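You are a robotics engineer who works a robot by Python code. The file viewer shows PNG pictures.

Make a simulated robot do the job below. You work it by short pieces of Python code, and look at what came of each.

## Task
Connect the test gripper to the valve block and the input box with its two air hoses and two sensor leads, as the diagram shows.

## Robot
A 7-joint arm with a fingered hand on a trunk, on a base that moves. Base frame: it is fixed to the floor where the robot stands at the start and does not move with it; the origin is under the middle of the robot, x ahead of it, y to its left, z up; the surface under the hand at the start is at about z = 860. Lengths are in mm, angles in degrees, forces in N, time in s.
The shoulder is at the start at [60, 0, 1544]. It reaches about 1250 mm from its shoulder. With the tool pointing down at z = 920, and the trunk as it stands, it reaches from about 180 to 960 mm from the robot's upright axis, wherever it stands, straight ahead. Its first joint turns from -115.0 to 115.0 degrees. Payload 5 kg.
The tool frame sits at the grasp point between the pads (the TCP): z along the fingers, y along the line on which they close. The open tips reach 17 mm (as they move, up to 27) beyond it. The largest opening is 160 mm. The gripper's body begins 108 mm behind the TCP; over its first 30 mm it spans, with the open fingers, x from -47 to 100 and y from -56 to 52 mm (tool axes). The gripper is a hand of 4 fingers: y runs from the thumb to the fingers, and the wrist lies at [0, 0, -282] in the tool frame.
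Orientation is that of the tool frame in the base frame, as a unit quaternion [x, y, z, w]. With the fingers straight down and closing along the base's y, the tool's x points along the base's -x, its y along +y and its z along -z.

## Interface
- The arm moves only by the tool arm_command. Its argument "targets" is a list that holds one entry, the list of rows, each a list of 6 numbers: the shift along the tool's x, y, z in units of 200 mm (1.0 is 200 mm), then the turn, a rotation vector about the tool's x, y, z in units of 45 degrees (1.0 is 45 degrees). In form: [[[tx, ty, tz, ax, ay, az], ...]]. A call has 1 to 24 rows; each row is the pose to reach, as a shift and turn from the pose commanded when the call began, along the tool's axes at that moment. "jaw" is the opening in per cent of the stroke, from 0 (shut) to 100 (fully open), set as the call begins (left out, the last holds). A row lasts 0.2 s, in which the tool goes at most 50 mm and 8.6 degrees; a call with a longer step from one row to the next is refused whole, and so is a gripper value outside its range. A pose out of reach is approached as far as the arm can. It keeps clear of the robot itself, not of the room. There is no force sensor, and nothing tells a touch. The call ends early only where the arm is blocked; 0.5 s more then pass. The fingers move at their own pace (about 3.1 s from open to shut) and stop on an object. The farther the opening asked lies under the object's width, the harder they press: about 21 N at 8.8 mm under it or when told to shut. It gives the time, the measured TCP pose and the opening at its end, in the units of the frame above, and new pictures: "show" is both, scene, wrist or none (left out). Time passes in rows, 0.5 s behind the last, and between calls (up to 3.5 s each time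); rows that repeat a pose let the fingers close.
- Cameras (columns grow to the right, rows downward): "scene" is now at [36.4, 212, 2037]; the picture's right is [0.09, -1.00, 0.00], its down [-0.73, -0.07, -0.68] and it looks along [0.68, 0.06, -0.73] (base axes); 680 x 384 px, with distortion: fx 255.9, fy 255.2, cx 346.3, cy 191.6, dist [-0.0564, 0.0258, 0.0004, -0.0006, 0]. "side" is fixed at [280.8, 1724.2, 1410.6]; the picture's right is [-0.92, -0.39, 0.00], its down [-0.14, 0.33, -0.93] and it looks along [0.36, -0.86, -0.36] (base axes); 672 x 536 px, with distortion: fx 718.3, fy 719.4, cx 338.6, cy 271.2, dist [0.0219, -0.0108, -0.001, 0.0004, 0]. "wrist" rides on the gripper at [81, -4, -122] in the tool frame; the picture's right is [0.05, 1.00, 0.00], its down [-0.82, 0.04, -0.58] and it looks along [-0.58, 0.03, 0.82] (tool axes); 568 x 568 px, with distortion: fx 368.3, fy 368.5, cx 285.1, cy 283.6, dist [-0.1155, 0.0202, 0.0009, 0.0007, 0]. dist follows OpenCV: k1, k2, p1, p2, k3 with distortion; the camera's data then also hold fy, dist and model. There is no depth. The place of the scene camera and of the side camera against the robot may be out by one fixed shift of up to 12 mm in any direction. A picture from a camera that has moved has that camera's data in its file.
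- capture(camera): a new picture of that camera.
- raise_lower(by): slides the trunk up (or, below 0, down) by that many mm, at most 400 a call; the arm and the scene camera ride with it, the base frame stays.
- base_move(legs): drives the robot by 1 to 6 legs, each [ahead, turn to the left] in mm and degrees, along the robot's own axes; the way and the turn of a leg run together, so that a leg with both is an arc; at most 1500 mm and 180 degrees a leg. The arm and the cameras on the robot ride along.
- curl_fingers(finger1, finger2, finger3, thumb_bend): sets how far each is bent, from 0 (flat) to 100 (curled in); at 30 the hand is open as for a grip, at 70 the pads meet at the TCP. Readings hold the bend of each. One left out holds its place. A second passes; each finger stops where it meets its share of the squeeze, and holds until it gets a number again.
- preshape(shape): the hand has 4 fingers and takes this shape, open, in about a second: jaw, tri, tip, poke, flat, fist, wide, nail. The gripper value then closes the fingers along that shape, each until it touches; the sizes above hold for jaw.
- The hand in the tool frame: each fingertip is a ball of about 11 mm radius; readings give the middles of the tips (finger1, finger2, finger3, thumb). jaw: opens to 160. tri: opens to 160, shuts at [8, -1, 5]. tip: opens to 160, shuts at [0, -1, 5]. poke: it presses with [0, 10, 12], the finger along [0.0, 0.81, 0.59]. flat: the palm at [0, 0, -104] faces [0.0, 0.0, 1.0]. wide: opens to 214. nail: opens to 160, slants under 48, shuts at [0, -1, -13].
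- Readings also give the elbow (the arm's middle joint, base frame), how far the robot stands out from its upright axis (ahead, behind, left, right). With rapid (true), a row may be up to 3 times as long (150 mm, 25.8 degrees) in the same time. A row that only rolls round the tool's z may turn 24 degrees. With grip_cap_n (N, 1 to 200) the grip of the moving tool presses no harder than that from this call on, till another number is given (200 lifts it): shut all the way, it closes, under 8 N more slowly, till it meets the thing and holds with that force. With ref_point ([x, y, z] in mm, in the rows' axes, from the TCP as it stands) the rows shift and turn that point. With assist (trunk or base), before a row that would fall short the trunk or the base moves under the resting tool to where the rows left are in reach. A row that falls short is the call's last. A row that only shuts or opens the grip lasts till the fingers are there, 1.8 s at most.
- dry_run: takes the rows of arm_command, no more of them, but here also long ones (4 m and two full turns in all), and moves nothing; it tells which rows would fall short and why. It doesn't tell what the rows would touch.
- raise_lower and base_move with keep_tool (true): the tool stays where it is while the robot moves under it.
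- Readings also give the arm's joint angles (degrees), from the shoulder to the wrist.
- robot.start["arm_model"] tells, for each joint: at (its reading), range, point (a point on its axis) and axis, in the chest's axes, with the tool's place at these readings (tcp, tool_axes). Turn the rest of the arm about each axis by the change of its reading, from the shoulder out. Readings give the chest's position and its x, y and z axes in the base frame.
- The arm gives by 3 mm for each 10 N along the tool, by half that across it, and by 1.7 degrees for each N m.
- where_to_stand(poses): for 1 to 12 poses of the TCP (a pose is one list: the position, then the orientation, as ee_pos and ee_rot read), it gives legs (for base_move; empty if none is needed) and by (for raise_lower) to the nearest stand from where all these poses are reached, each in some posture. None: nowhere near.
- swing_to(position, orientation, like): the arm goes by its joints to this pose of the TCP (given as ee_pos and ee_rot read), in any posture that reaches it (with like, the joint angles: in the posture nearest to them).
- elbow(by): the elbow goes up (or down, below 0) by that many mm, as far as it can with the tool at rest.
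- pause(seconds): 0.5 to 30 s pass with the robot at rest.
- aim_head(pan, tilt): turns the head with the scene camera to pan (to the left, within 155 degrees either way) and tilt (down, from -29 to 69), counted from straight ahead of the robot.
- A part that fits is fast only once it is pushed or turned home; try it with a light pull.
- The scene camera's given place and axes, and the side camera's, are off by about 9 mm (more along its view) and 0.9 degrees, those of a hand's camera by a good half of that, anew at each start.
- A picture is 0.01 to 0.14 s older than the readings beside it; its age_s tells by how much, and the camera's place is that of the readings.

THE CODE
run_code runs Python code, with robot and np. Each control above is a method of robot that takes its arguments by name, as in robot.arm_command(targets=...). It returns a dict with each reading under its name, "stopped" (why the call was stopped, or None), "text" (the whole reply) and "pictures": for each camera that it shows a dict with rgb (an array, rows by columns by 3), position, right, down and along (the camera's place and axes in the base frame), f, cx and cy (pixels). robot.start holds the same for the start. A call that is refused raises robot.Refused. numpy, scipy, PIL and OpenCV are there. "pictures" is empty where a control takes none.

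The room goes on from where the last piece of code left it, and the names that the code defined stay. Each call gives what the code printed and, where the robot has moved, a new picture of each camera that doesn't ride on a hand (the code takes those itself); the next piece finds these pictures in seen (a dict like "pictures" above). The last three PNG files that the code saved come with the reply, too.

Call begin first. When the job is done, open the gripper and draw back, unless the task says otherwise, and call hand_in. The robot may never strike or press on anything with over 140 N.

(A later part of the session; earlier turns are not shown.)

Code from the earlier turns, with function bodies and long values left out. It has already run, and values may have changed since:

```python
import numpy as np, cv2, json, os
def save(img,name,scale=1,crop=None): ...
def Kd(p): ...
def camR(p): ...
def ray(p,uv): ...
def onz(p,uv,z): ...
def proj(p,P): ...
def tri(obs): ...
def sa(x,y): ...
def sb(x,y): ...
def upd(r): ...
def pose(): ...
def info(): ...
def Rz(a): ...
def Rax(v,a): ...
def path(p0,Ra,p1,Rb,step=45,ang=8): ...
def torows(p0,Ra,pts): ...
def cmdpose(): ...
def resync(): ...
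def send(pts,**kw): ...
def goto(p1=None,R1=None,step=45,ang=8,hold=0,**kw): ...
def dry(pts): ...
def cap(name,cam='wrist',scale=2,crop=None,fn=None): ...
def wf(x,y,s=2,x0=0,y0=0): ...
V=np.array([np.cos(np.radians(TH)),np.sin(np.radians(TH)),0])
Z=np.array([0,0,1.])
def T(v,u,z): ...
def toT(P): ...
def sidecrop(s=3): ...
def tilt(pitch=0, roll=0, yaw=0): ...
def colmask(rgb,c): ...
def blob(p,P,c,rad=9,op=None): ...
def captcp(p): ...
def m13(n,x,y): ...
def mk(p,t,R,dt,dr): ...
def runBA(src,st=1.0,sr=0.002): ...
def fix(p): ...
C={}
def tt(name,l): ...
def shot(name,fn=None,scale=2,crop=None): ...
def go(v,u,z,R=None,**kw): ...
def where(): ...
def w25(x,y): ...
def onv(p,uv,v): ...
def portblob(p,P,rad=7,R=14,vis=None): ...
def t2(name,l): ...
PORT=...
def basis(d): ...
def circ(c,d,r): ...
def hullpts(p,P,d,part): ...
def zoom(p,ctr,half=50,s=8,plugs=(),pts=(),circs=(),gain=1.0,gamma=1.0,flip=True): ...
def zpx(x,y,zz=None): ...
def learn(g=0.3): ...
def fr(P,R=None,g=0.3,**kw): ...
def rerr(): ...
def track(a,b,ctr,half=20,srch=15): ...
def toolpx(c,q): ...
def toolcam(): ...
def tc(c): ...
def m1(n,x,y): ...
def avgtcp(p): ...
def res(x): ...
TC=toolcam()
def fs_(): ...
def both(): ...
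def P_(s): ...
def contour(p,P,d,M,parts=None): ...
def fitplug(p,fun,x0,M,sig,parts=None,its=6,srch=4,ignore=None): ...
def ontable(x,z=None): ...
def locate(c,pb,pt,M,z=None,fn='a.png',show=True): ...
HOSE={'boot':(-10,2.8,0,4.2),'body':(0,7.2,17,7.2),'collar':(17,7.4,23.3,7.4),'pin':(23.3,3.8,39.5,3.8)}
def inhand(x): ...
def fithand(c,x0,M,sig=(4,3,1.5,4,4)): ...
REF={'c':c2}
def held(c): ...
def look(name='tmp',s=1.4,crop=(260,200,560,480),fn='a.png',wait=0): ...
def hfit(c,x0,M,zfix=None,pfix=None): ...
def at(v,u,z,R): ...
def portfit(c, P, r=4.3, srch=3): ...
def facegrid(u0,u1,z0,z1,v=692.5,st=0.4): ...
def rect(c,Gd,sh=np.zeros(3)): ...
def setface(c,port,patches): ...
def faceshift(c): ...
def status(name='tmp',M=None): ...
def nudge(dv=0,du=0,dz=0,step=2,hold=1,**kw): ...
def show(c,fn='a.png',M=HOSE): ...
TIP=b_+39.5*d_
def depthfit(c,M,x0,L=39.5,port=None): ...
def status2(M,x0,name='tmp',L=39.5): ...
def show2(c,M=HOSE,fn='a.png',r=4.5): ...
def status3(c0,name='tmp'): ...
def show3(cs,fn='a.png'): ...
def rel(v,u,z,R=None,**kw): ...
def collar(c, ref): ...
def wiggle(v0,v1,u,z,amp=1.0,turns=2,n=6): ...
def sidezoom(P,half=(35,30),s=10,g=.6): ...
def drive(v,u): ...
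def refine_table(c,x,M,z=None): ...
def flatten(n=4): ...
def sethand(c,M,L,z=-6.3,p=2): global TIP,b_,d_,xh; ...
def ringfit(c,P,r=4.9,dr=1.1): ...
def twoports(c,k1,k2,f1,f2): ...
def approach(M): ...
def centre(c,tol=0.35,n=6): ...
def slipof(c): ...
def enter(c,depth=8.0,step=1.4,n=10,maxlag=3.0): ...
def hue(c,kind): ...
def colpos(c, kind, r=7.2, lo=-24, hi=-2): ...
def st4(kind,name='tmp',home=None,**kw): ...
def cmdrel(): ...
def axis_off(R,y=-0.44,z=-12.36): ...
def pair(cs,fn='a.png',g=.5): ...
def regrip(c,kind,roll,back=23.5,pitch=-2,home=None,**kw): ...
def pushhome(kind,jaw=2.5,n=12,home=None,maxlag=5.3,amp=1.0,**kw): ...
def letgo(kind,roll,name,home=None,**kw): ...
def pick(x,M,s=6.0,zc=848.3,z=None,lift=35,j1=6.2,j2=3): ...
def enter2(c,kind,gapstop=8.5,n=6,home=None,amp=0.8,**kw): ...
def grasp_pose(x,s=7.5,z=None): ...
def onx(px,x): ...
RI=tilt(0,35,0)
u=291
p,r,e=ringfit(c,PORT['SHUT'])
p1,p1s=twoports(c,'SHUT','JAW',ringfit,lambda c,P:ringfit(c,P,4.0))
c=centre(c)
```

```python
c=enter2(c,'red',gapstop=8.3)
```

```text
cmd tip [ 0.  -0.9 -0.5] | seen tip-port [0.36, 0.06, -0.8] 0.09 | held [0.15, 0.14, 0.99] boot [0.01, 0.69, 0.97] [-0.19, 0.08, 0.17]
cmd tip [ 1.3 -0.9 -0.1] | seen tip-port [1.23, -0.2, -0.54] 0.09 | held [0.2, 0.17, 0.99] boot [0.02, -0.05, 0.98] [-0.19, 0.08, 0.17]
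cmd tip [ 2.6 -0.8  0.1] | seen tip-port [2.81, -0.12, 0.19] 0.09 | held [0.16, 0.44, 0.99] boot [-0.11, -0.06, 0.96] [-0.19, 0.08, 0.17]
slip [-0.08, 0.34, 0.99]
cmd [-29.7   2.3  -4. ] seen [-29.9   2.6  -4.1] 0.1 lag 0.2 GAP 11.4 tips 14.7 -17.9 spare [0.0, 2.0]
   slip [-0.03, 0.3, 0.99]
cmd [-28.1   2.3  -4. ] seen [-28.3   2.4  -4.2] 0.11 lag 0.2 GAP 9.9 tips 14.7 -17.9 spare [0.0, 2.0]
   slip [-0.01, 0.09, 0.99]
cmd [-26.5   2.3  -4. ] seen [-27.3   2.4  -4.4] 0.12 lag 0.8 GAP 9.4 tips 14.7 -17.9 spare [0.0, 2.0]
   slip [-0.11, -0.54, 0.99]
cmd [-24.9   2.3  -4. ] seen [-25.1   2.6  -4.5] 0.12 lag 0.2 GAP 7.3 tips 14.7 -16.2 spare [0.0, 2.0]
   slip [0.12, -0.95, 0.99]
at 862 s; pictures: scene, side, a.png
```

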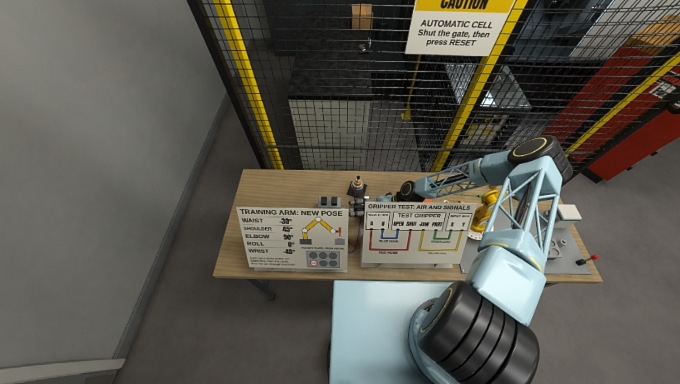

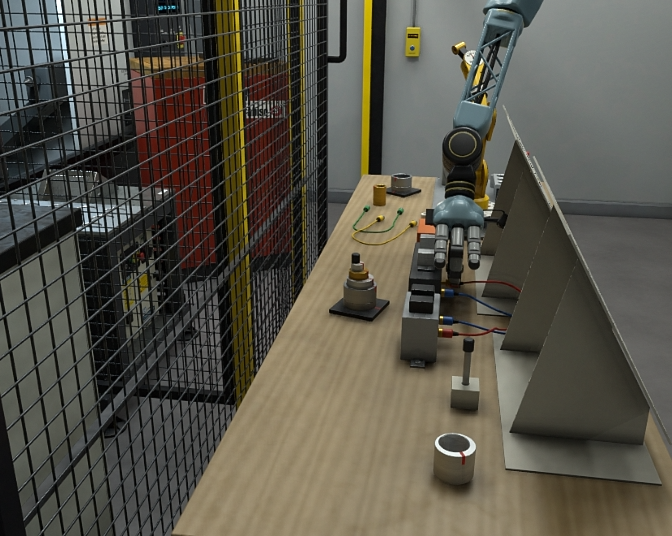

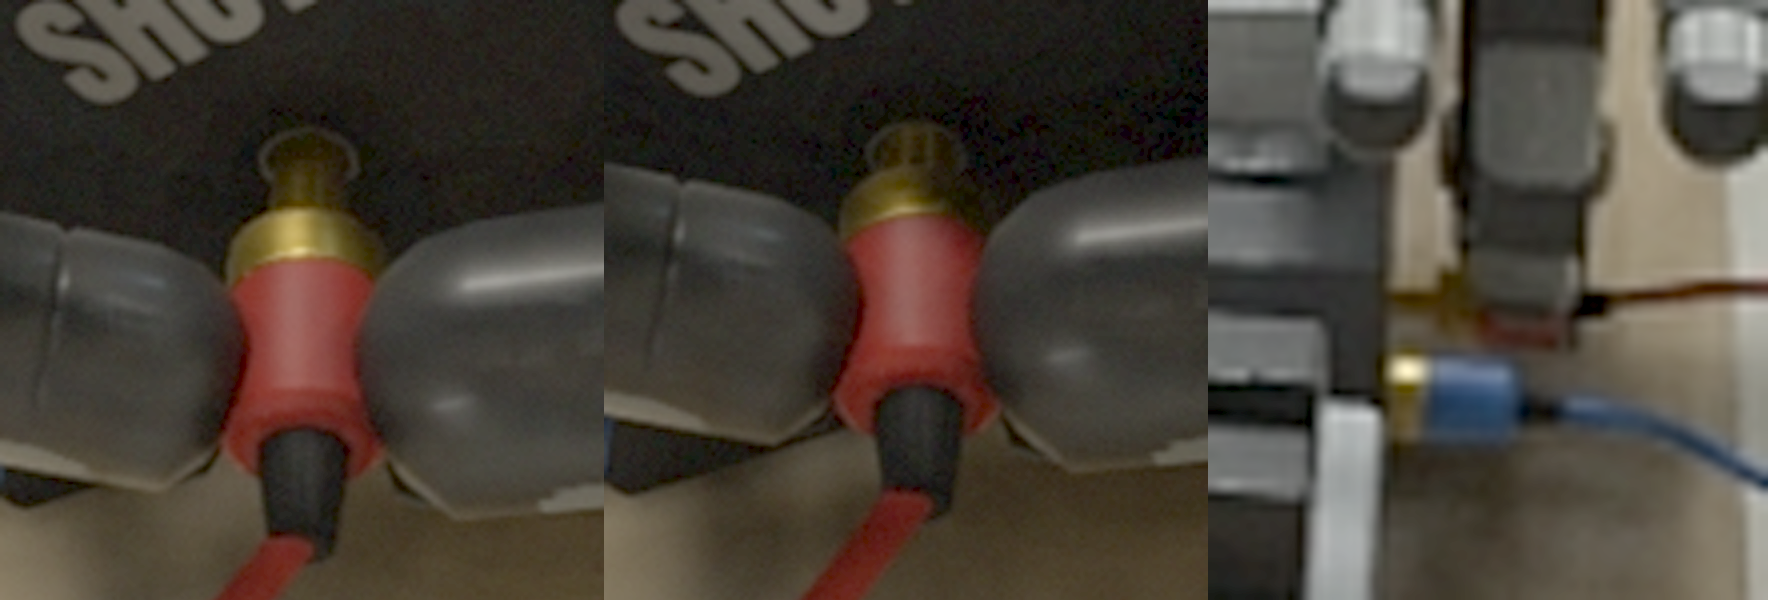

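```python
c=regrip(c,'red',35,back=23,pitch=-3)
```

```text
cmd [-25.    2.3  -4. ] seen [-25.    2.5  -4.5] 0.11 lag -0.0 GAP 8.0 tips 19.9 -21.4 spare [1.0, 1.0]
cmd [-41.5   7.4  -9.9] seen [-41.6   8.3 -10.2] 0.09 lag 0.1 GAP 7.5 tips 19.9 -21.4 spare [1.0, 1.0]
cmd [-41.5   6.8  -9.6] seen [-41.5   7.8 -10.1] 0.08 lag -0.0 GAP 7.6 tips 19.9 -21.4 spare [1.0, 1.0]
at 869 s; pictures: scene, side, a.png
```

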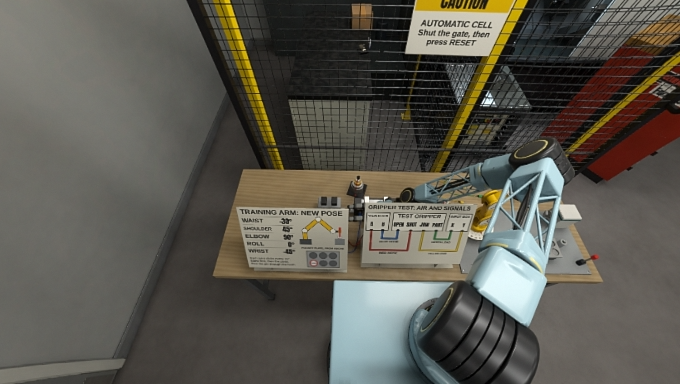

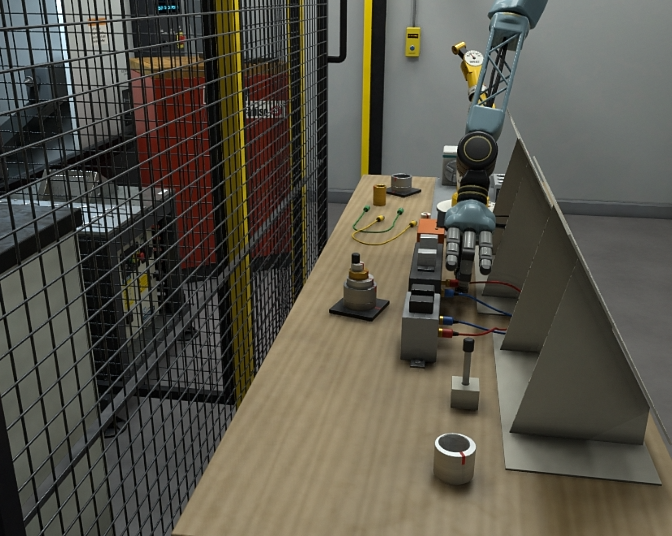

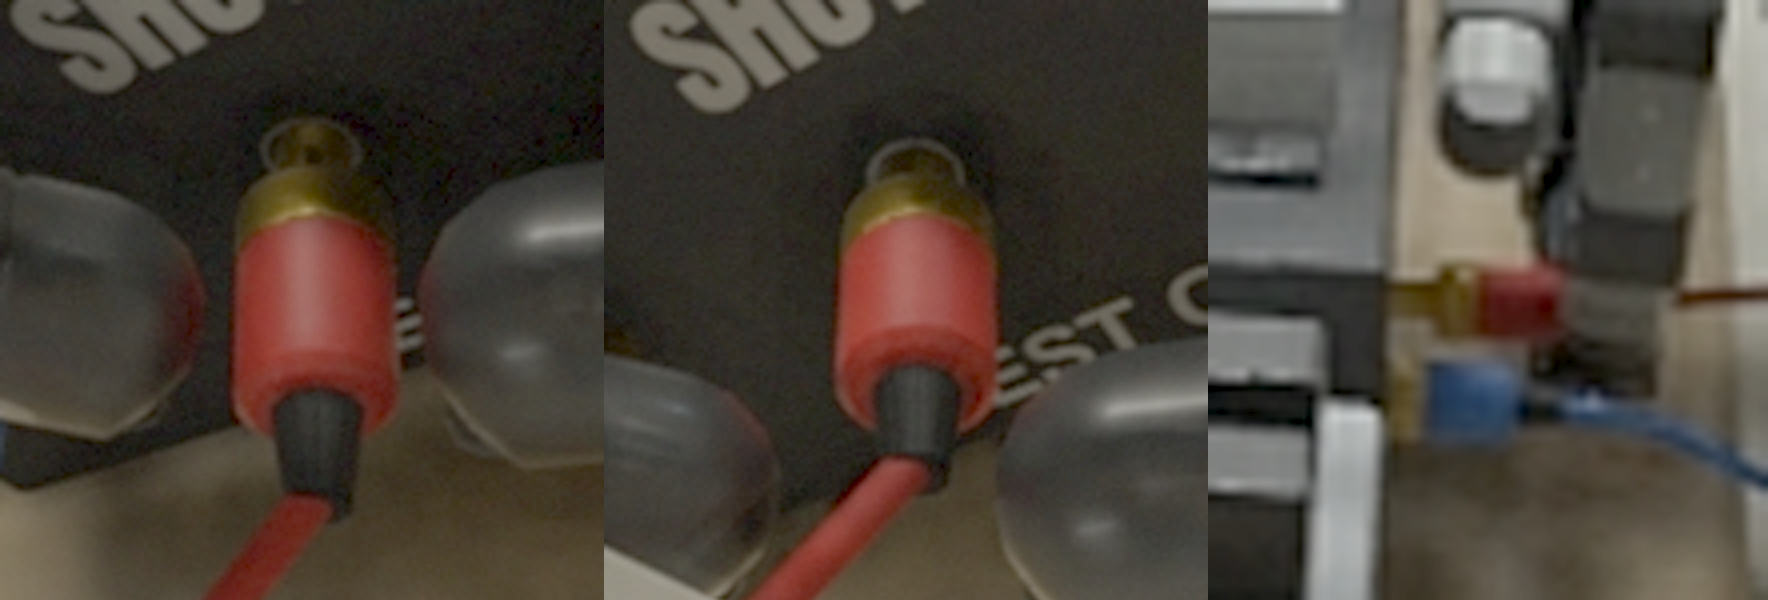

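```python
c=pushhome('red')
```

```text
cmd [-41.5   6.8  -9.6] seen [-41.5   7.8 -10. ] 0.1 lag 0.0 GAP 8.0 tips 10.8 -15.8 spare [5.0, 6.0]
cmd [-37.5   6.8  -9.6] seen [-38.5   7.  -10.4] 0.1 lag 1.0 GAP 6.8 tips 10.8 -15.8 spare [5.0, 2.0]
cmd [-35.3   6.8  -9.6] seen [-36.1   6.4 -10.3] 0.09 lag 0.8 GAP 5.0 tips 12.7 -15.8 spare [5.0, 2.0]
cmd [-33.1   6.8  -9.6] seen [-35.1   7.  -10.9] 0.1 lag 2.0 GAP 5.2 tips 12.7 -15.5 spare [5.0, 2.0]
cmd [-30.9   6.8  -9.6] seen [-33.3   6.7 -10.5] 0.1 lag 2.4 GAP 4.1 tips 12.7 -15.5 spare [5.0, 2.0]
cmd [-28.7   6.8  -9.6] seen [-32.2   7.  -10.4] 0.11 lag 3.5 GAP 3.2 tips 12.7 -15.5 spare [5.0, 2.0]
cmd [-26.6   6.8  -9.6] seen [-29.7   7.6 -10.5] 0.11 lag 3.1 GAP 1.7 tips 12.6 -15.5 spare [5.0, 2.0]
cmd [-24.4   6.8  -9.6] seen [-28.3   7.7 -10.4] 0.14 lag 3.9 GAP 0.8 tips 12.6 -15.5 spare [5.0, 2.0]
cmd [-22.7   6.8  -9.6] seen [-26.9   7.2 -10.8] 0.13 lag 4.3 GAP 0.2 tips 12.6 -15.5 spare [5.0, 2.0]
cmd [-21.3   6.8  -9.6] seen [-25.8   7.3 -10.8] 0.13 lag 4.5 GAP -0.3 tips 13.5 -16.1 spare [5.0, 2.0]
cmd [-20.2   6.8  -9.6] seen [-21.6   7.4 -10.7] 0.17 lag 1.3 GAP -0.1 tips 15.5 -18.3 spare [5.0, 2.0]
at 899 s; pictures: scene, side, a.png
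```

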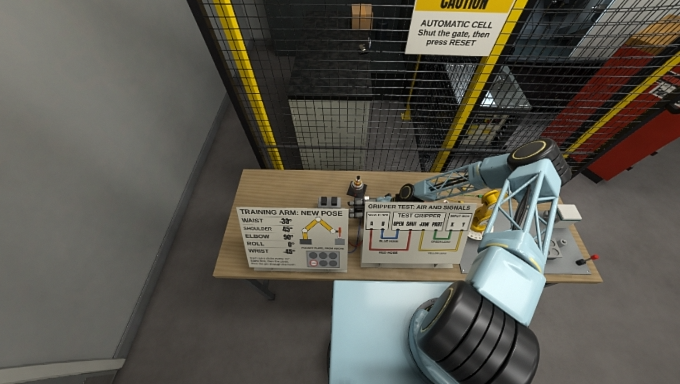

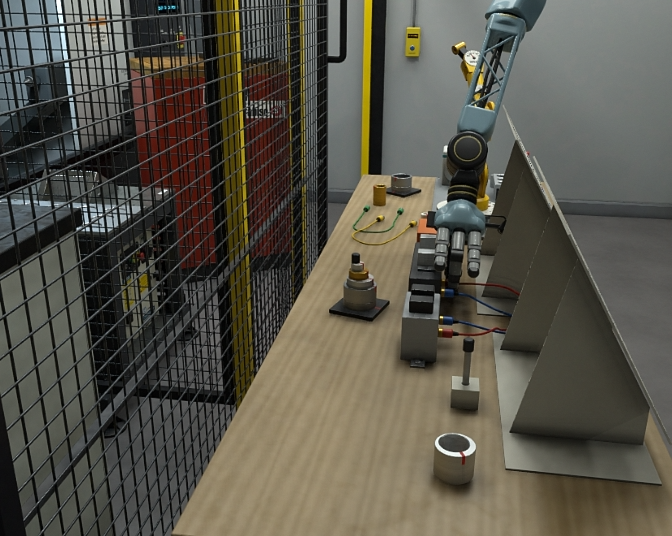

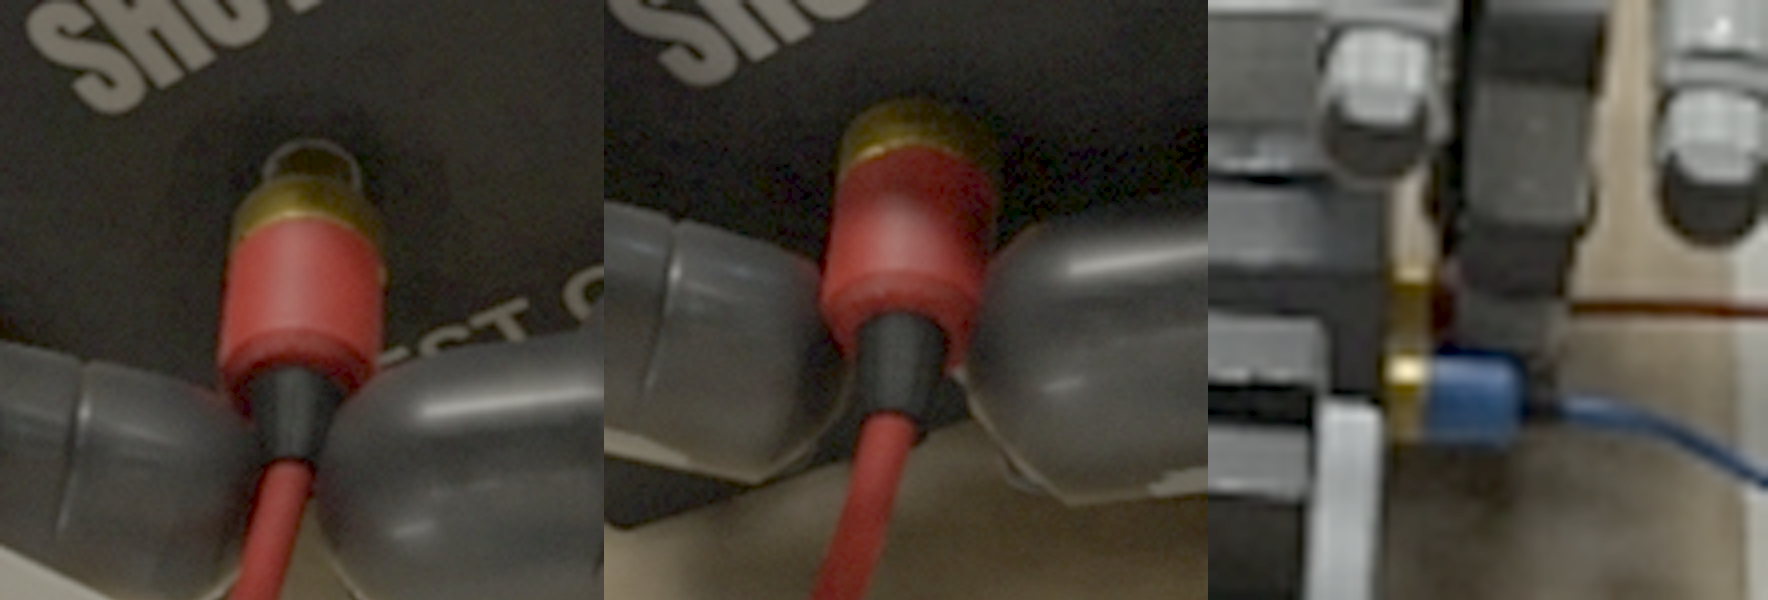

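```python
def letgo(kind,roll,name,home=None,back=-36,**kw):
    c=st4(kind,home=home,**kw); v,u,z=cmdrel(); rel(v-max(c['lag'],0)*.85,u,z,step=3); goto(jaw=14,hold=7); rel(back,u,z,tilt(0,roll),step=3,ang=1); c=st4(kind,name,home=home,**kw)
    rel(back,u,z+55,step=8); return c
c=letgo('red',35,'S4'); c2=shot('tmp'); c2['port']=c['port']
pair([c,c2]); where()
```

```text
cmd [-20.2   6.8  -9.6] seen [-21.6   7.4 -10.7] 0.17 lag 1.3 GAP -0.1 tips 15.5 -18.3 spare [5.0, 2.0]
cmd [-36.    6.8  -9.6] seen [-35.8   6.6  -9.5] 0.1 lag -0.2 GAP -0.1 tips 21.3 -24.2 spare [2.0, 2.0]
T [654.7 298.4 936.8] err [-1.8 -0.9  0.1] J [39.9, 85.7, 36.1, 105.3, -31.3, 11.8, -88.3] elbowT [ 525.5 -103.  1539.5] w 22.7 t 905.0
at 905 s; pictures: scene, side, a.png
```

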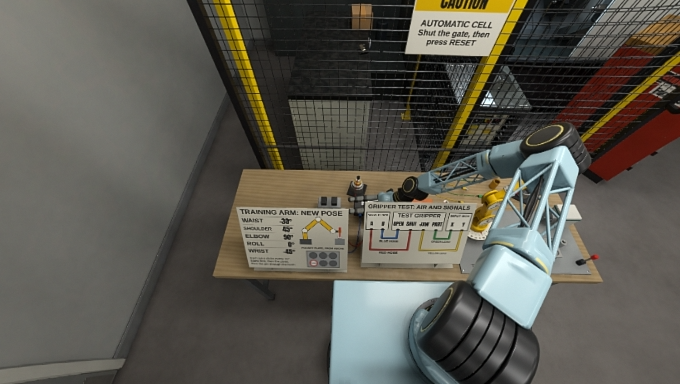

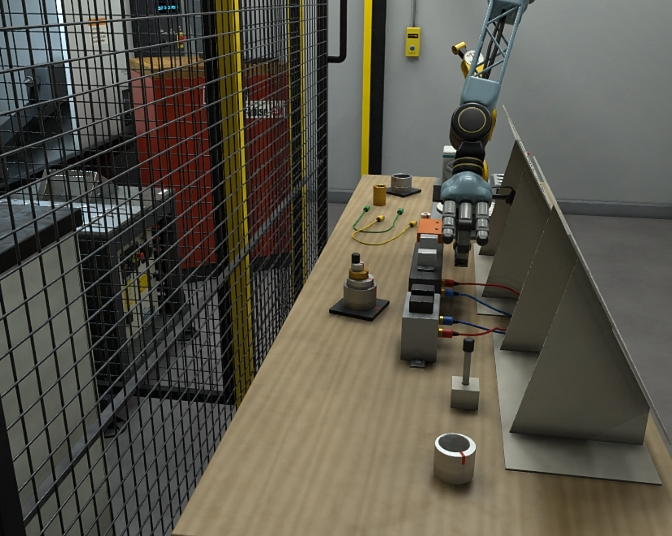

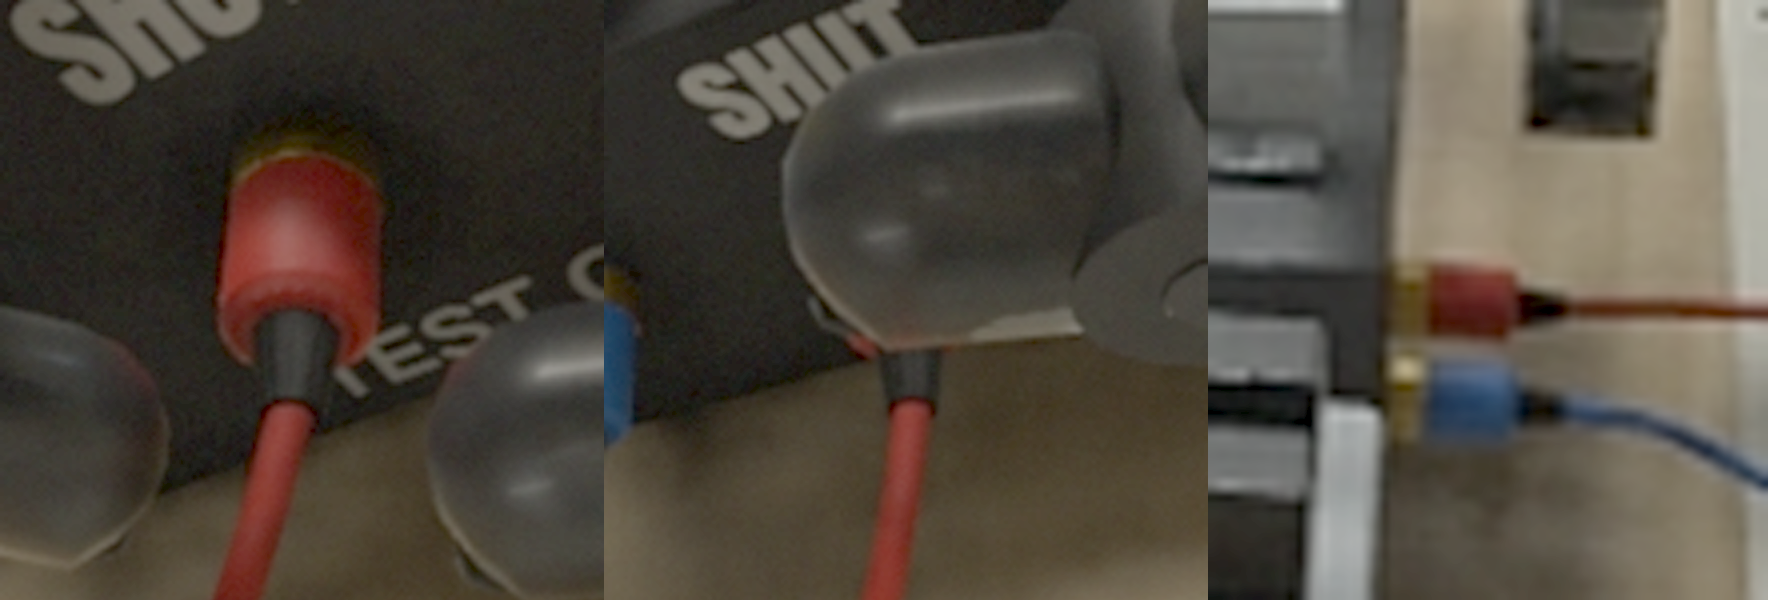

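```python
fr(T(675,298,1000),tilt(10,35),step=15,ang=4); fr(T(760,280,1070),tilt(5,10)); fr(T(800,100,1070),tilt(0,0,-30)); where()
fr(T(850,-60,1040),tilt(0,0,-80)); where(); goto(jaw=30,hold=4)
c=shot('y0','a.png',2); fs_()
```

```text
T [ 800.    98.6 1068.1] err [ 0.  -1.  -1.3] J [16.3, 61.3, 10.8, 95.2, -22.3, 25.6, -50.7] elbowT [ 565.4   76.4 1748.6] w 22.7 t 909.5
T [ 849.7  -59.  1038.8] err [-0.2  0.7 -0.8] J [21.6, 69.3, 3.3, 77.5, -5.3, 33.2, -25.9] elbowT [ 574.5   22.3 1685.1] w 22.7 t 911.6
nail 48.5 [2.0, 62.0, 3.0, 45.0] [[30.0, 122.3, -12.9], [0.5, 34.8, -11.7], [-30.0, 122.2, -13.1], [-0.6, -37.2, -13.7]]
at 913 s; pictures: scene, side, a.png
```

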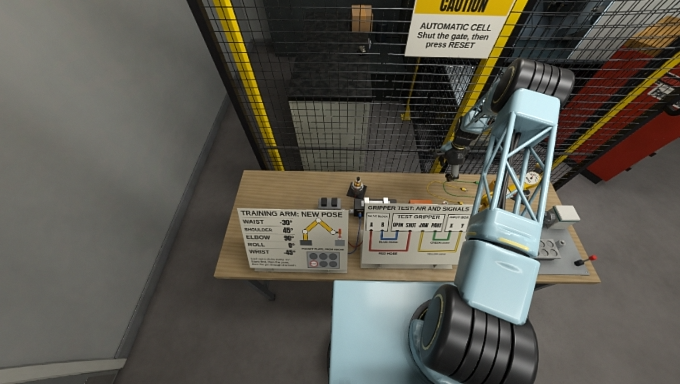

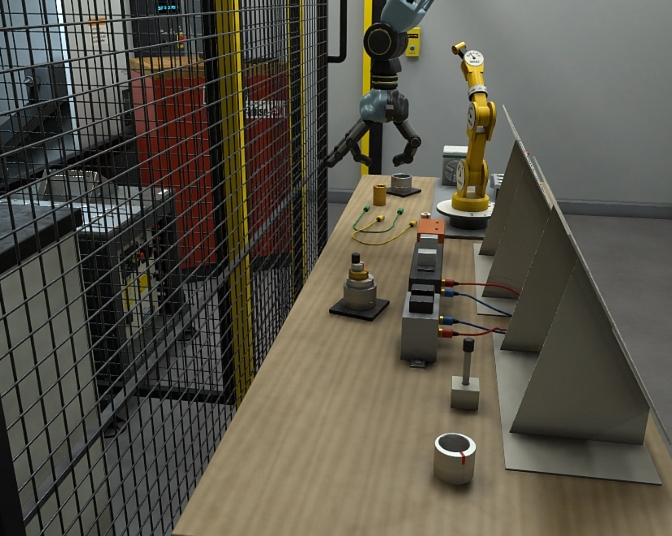

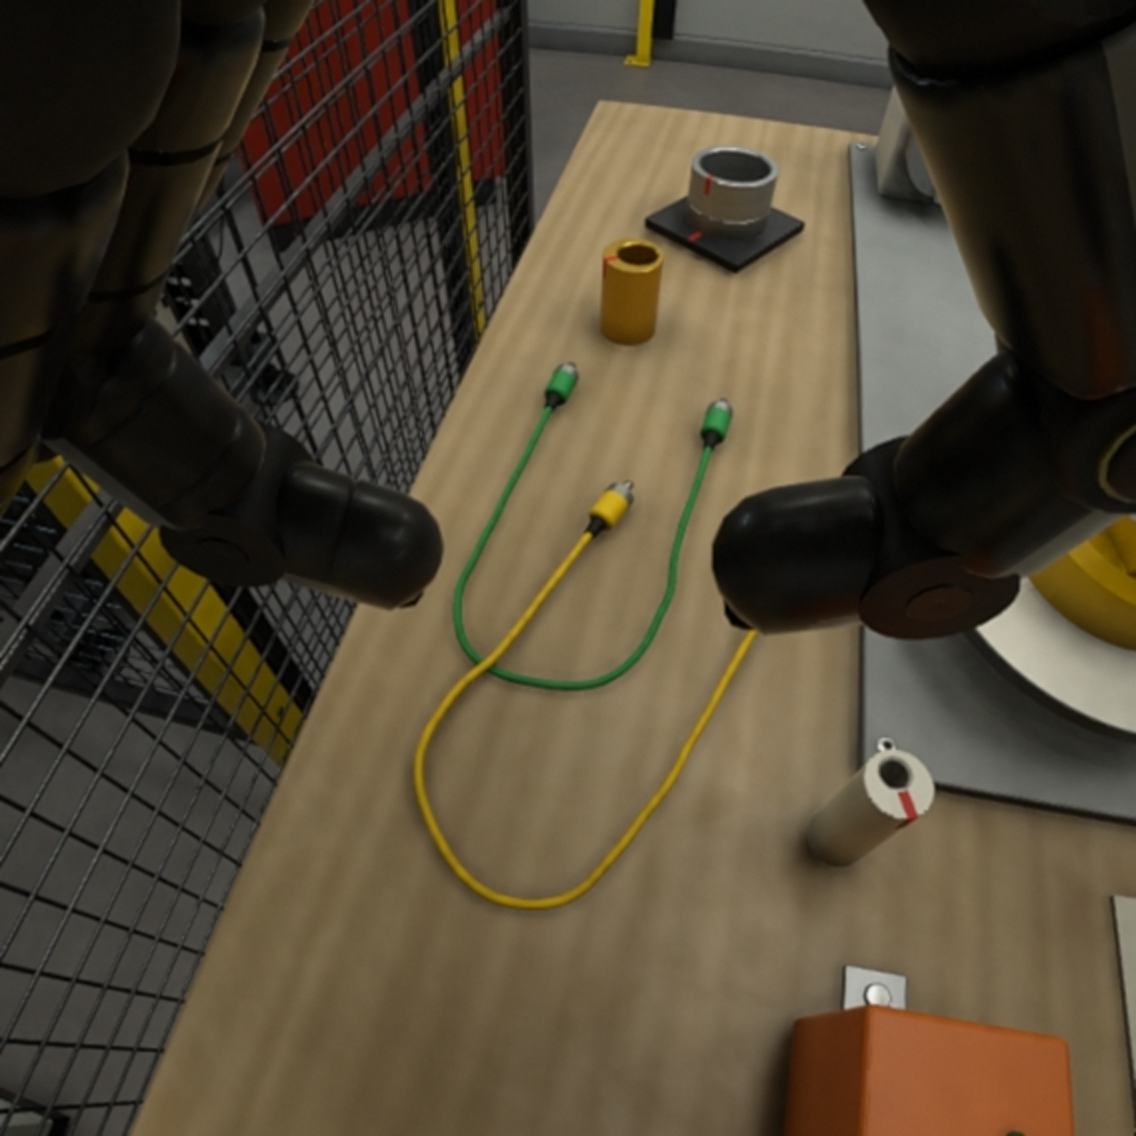

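```python
for nm,p,z in [('y1b',(600,522),857),('y1t',(630,485),857),('g1b',(555,400),857),('g1t',(572,367),857),('g2b',(712,437),857),('g2t',(724,403),857),('gl',(500,510),852),('gl2',(458,610),852),('gr',(678,550),852),('gloop',(570,686),852),('yloop',(530,905),852),('yl',(420,770),852),('y2c',(750,638),852),('edge',(280,780),850),('peg',(838,850),850),('pegtop',(900,783),916),('tube',(628,330),850)]:
    print(nm,toT(onz(c,wf(*p,2),z)))
a=toT(onz(c,wf(600,522,2),857)); b=toT(onz(c,wf(630,485,2),857)); x=[a[0],a[1],np.degrees(np.arctan2(b[1]-a[1],b[0]-a[0]))]; print(x)
G,Rg=grasp_pose(x,6); fr(G+Z*960-T(0,-10,0),Rg,step=25,ang=6); where(); fr(G+Z*900,Rg,step=15); where()
c=shot('y1','a.png',2)
```

```text
y1b [ 869.6 -220.   857. ]
y1t [ 858.9 -248.8  857. ]
g1b [ 914.1 -304.9  857. ]
g1t [ 910.9 -336.6  857. ]
g2b [ 819.5 -295.7  857. ]
g2t [ 815.5 -325.9  857. ]
gl [ 924.  -219.9  852. ]
gl2 [ 926.6 -154.8  852. ]
gr [ 827.4 -215.1  852. ]
gloop [ 864.5 -127.6  852. ]
yloop [858.5 -31.7 852. ]
yl [918.1 -74.  852. ]
y2c [ 786.3 -171.2  852. ]
edge [976.6 -55.3 850. ]
peg [740.2 -79.7 850. ]
pegtop [739.8 -86.  916. ]
tube [ 884.7 -390.5  850. ]
[np.float64(869.6497429161216), np.float64(-220.04485986176223), np.float64(-110.46221129212272)]
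T [ 867.6 -216.7  959.2] err [-0.2 -0.7 -0.6] J [28.3, 85.7, -1.9, 50.1, 3.0, 44.3, -10.2] elbowT [ 563.   -43.3 1541. ] w 48.5 t 915.1
T [ 866.  -226.7  901.4] err [-1.4 -0.6  1. ] J [29.0, 93.5, -2.0, 40.8, 2.9, 45.7, -10.6] elbowT [ 555.1  -45.3 1472.7] w 48.5 t 916.7
at 917 s; pictures: scene, side, a.png
```

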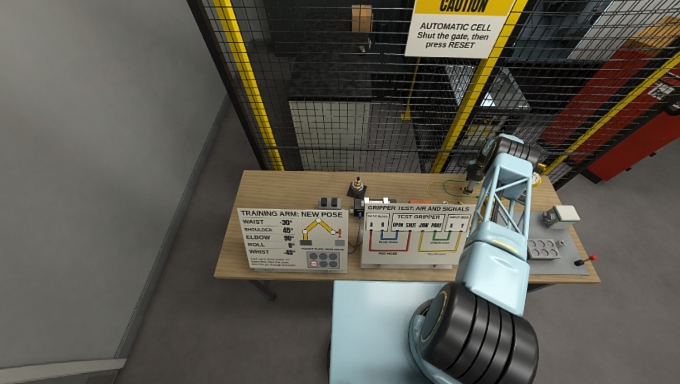

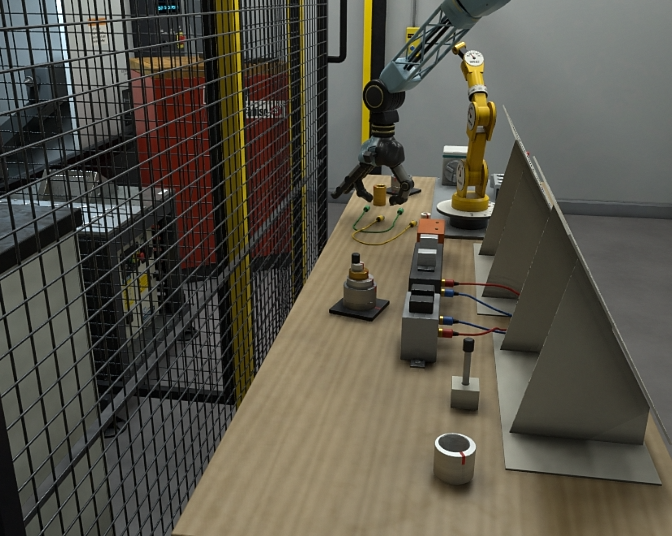

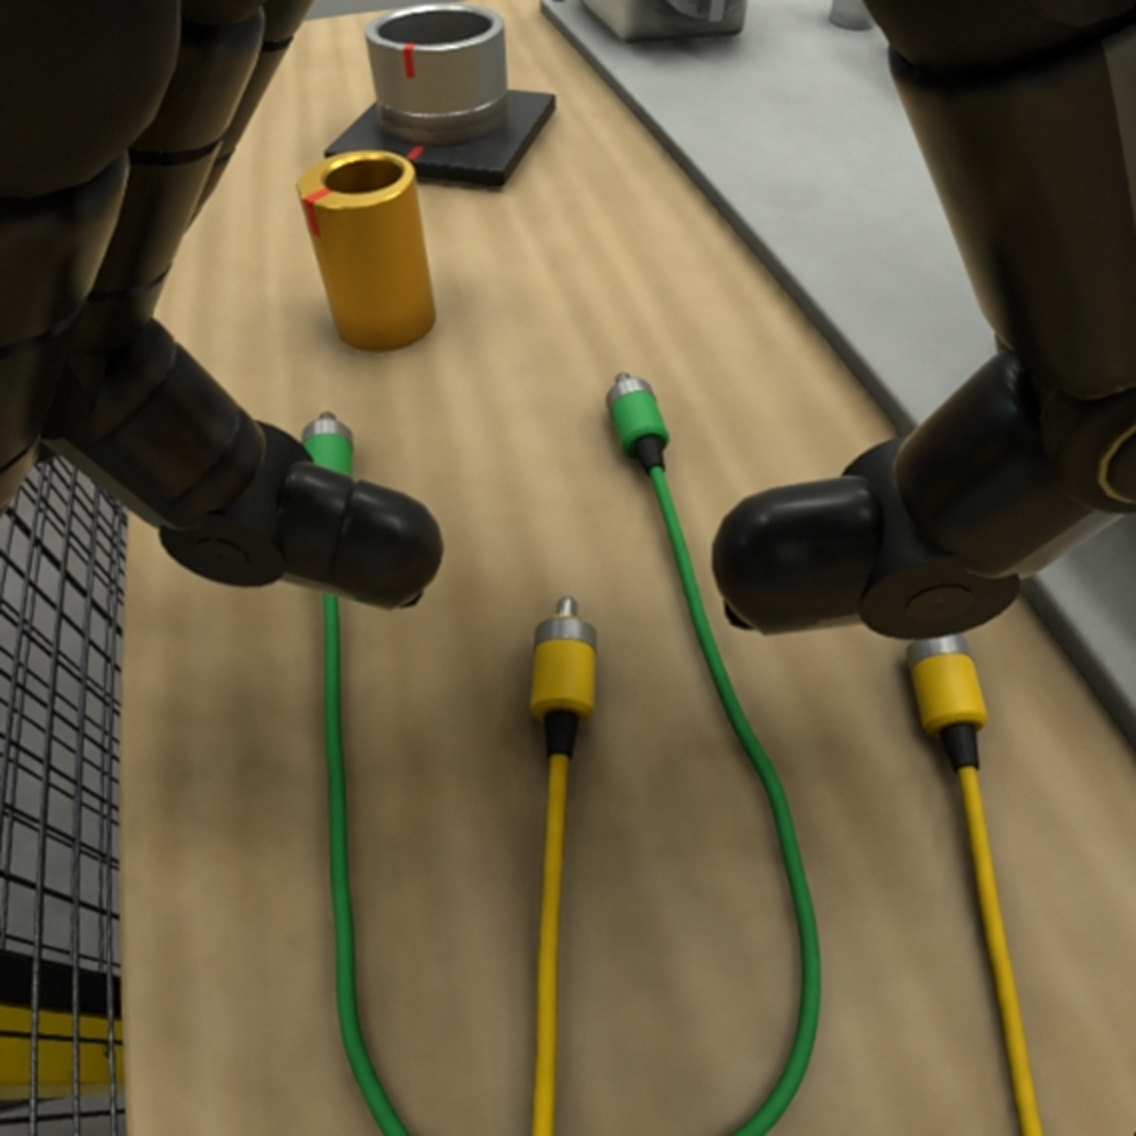

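```python
SEN={'boot': (-10, 2.8, 0, 4.2), 'body': (0, 7.2, 17, 7.2), 'collar': (17, 7.4, 23.3, 7.4), 'pin': (23.3, 2.7, 35, 2.7)}
x=locate(c,wf(562,708,2),wf(567,600,2),SEN,show=False)
goto(jaw=16,hold=3)
G,Rg=grasp_pose(x,6); fr(G+Z*868,Rg,step=8); c=shot('y2'); x,e=refine_table(c,x,SEN); print(x,e); P,d=ontable(x); where()
ct=proj(c,P+d*14)[0]
save(np.hstack([zoom(c,ct,60,7),zoom(c,ct,60,7,plugs=[(P,d,SEN)])]),'a.png')
```

```text
plug v,u,yaw [ 870.  -221.3 -109.9] (112, -0.26, 0.49)
[ 870.1 -220.6 -110.4] (102, -0.27, 0.51)
T [ 867.5 -227.4  867.4] err [-0.6 -0.2 -0.4] J [29.2, 99.3, -2.0, 32.4, 2.7, 48.4, -10.9] elbowT [ 542.9  -42.4 1423.8] w 26.3 t 919.9
at 920 s; pictures: scene, side, a.png
```

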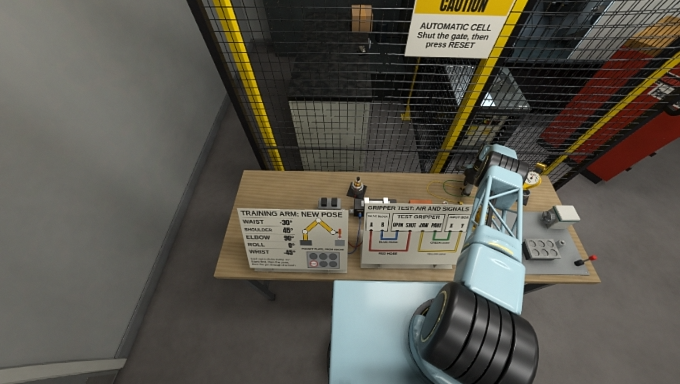

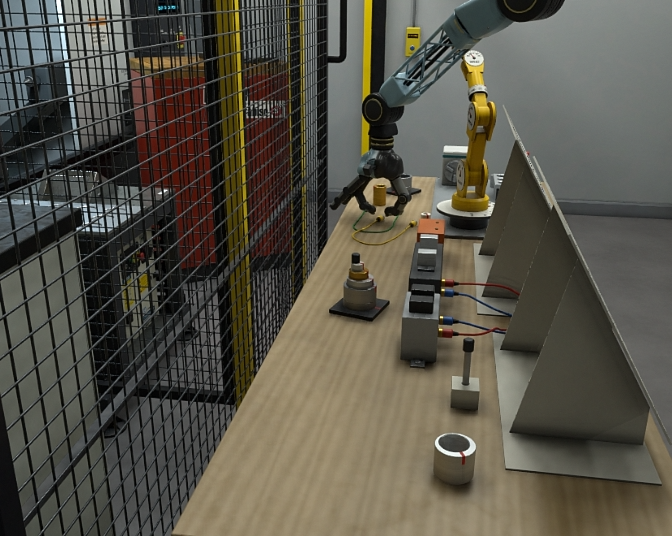

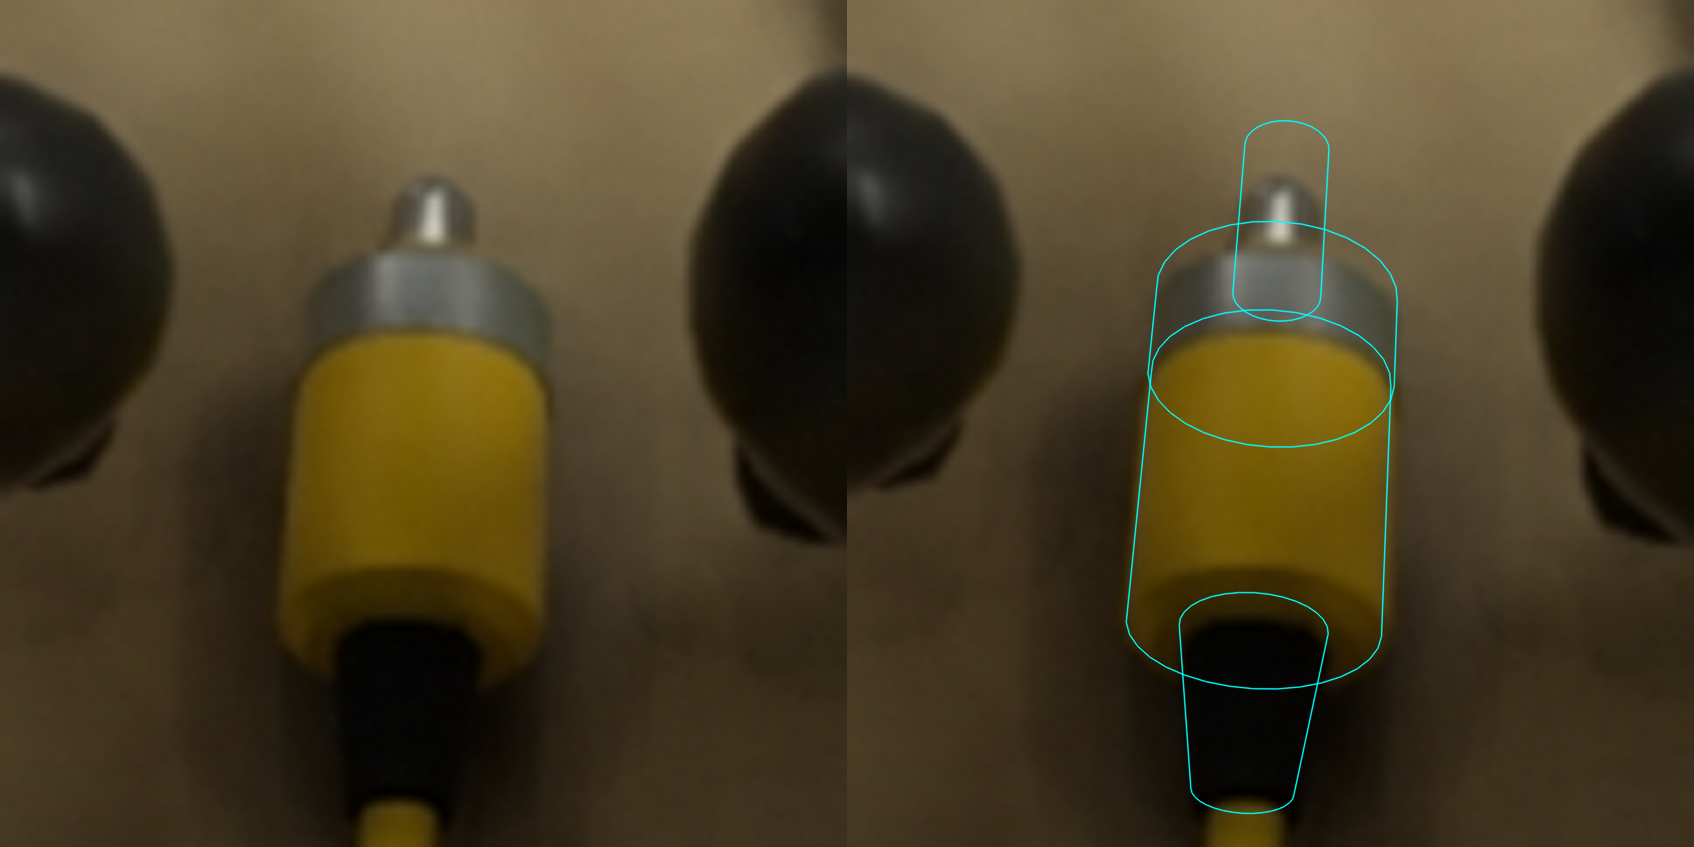

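```python
SEN={'boot': (-10, 2.8, 0, 4.2), 'body': (0, 7.2, 17, 7.2), 'collar': (17, 7.4, 23.1, 7.4), 'pin': (23.1, 2.6, 32.3, 2.5)}
x0=np.array(x); x0[:2]-=1.4*np.array([np.cos(np.radians(x[2])),np.sin(np.radians(x[2]))])
x,e=refine_table(c,x0,SEN); print(x,e); P,d=ontable(x)
save(np.hstack([zoom(c,ct,60,7,gamma=.7),zoom(c,ct,60,7,plugs=[(P,d,SEN)],gamma=.7)]),'a.png')
```

```text
[ 870.6 -218.9 -110.2] (108, -0.26, 0.49)
at 920 s; pictures: a.png
```

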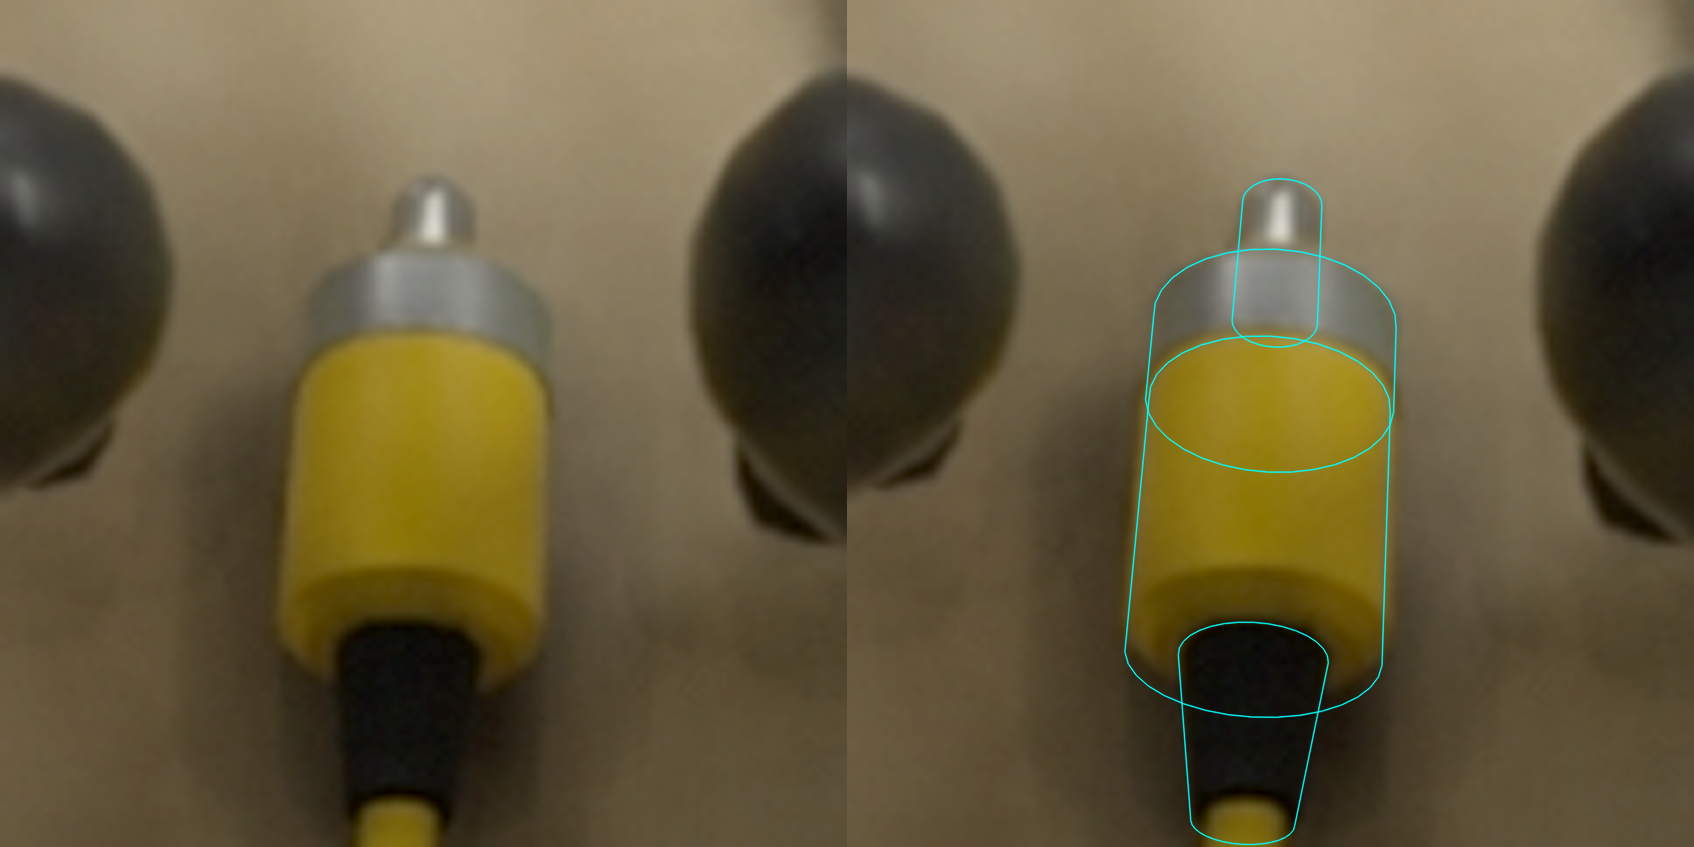

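```python
SEN={'boot': (-9.3, 2.8, 0, 4.2), 'body': (0.6, 7.2, 17, 7.2), 'collar': (17, 7.4, 23.1, 7.4), 'pin': (23.1, 2.6, 32.4, 2.4)}
LS=33.0
xh=pick(x,SEN,5.8)
```

```text
refit [ 870.9 -218.8 -110.3] (119, -0.05, 0.47)
shift [ 0.8 -0.1  0. ]
T [ 870.4 -225.   848.2] err [ 0.6 -0.4 -0.1] J [28.9, 103.0, -2.1, 26.8, 2.8, 50.1, -9.9] elbowT [ 540.5  -36.1 1393.6] w 26.3 t 924.8
nail 10.4 [8.0, 73.0, 6.0, 57.0] [[29.8, 117.5, -8.9], [-0.4, 14.8, -11.0], [-29.5, 118.6, -10.1], [0.1, -19.9, -13.6]]
nail 8.2 [27.0, 73.0, 27.0, 58.0] [[29.9, 94.7, 5.0], [0.4, 13.1, -12.8], [-30.2, 94.9, 4.5], [0.4, -17.5, -13.7]]
fingers 124.4 [7.0, 73.0, 2.0, 58.0] [[29.8, 116.2, -8.0], [0.5, 13.8, -12.4], [-30.1, 122.8, -13.7], [0.4, -17.5, -13.7]]
in hand [ 4.3 -1.5 -6.5  2.  -0.8] (76, -0.05, 0.41)
at 935 s; pictures: scene, side, a.png
```

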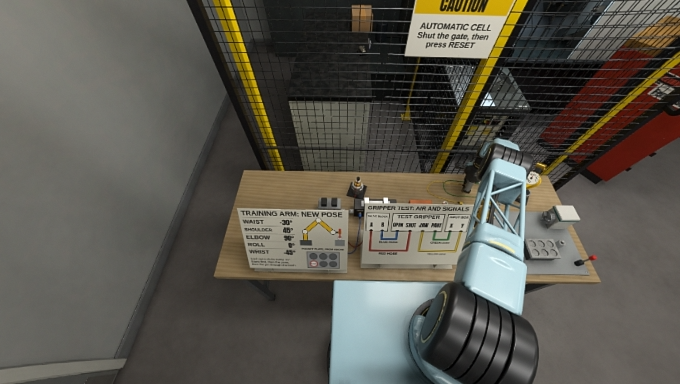

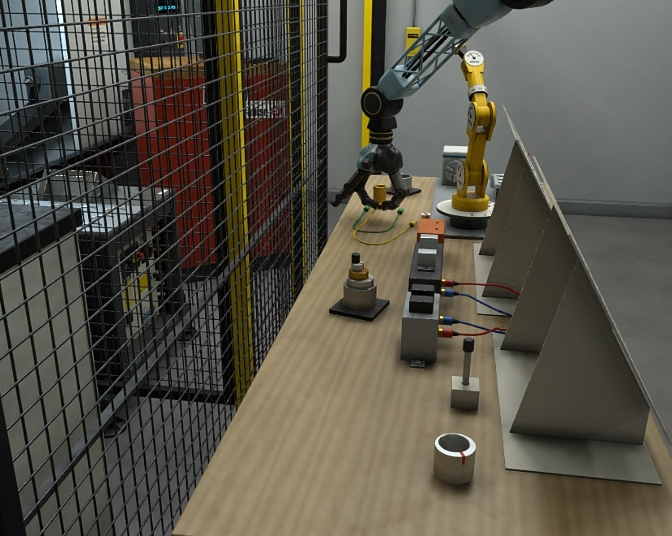

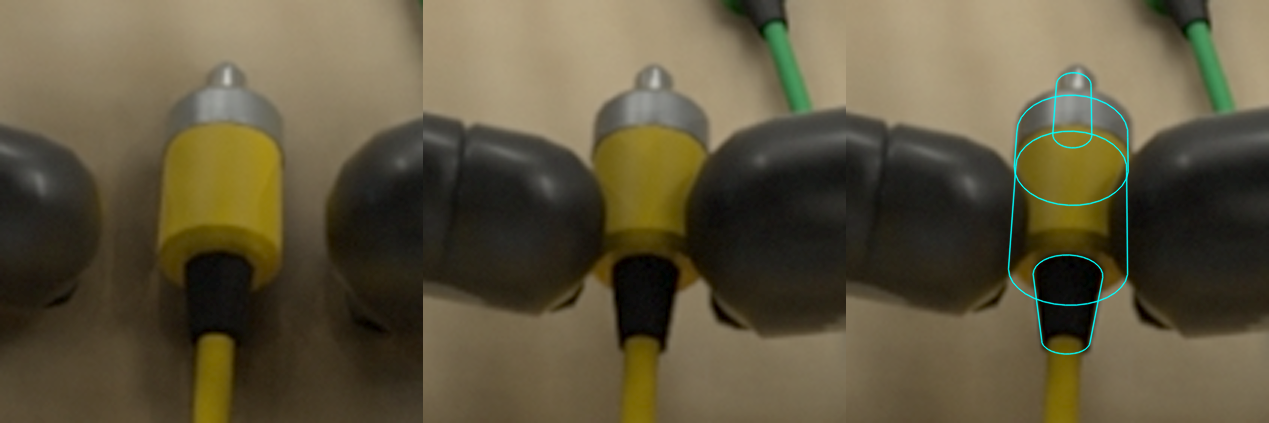

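```python
c=C['pk2']; q=tc(c); ct=proj(TC,[-9,0,-7])[0]; out=[]
for x0,zf,pf in [([3.2,-1.3,-6.5,2,1.5],-6.5,2),([3.6,-1.3,-7,0,1.5],-7,None),([4.5,-1.3,-7.5,0,1.5],None,None)]:
    x1,e=hfit(c,x0,SEN,zfix=zf,pfix=pf); print(x1,e); out.append(zoom(q,ct,55,5,plugs=[(*inhand(x1),SEN)],gamma=.7))
save(np.hstack(out),'a.png')
```

```text
[ 3.  -1.5 -6.5  2.  -0.4] (116, -0.25, 0.48)
[ 3.6 -1.6 -7.   1.4 -0.5] (110, -0.01, 0.26)
[ 3.9 -1.6 -7.5  1.8 -0.4] (109, -0.03, 0.26)
at 935 s; pictures: a.png
```

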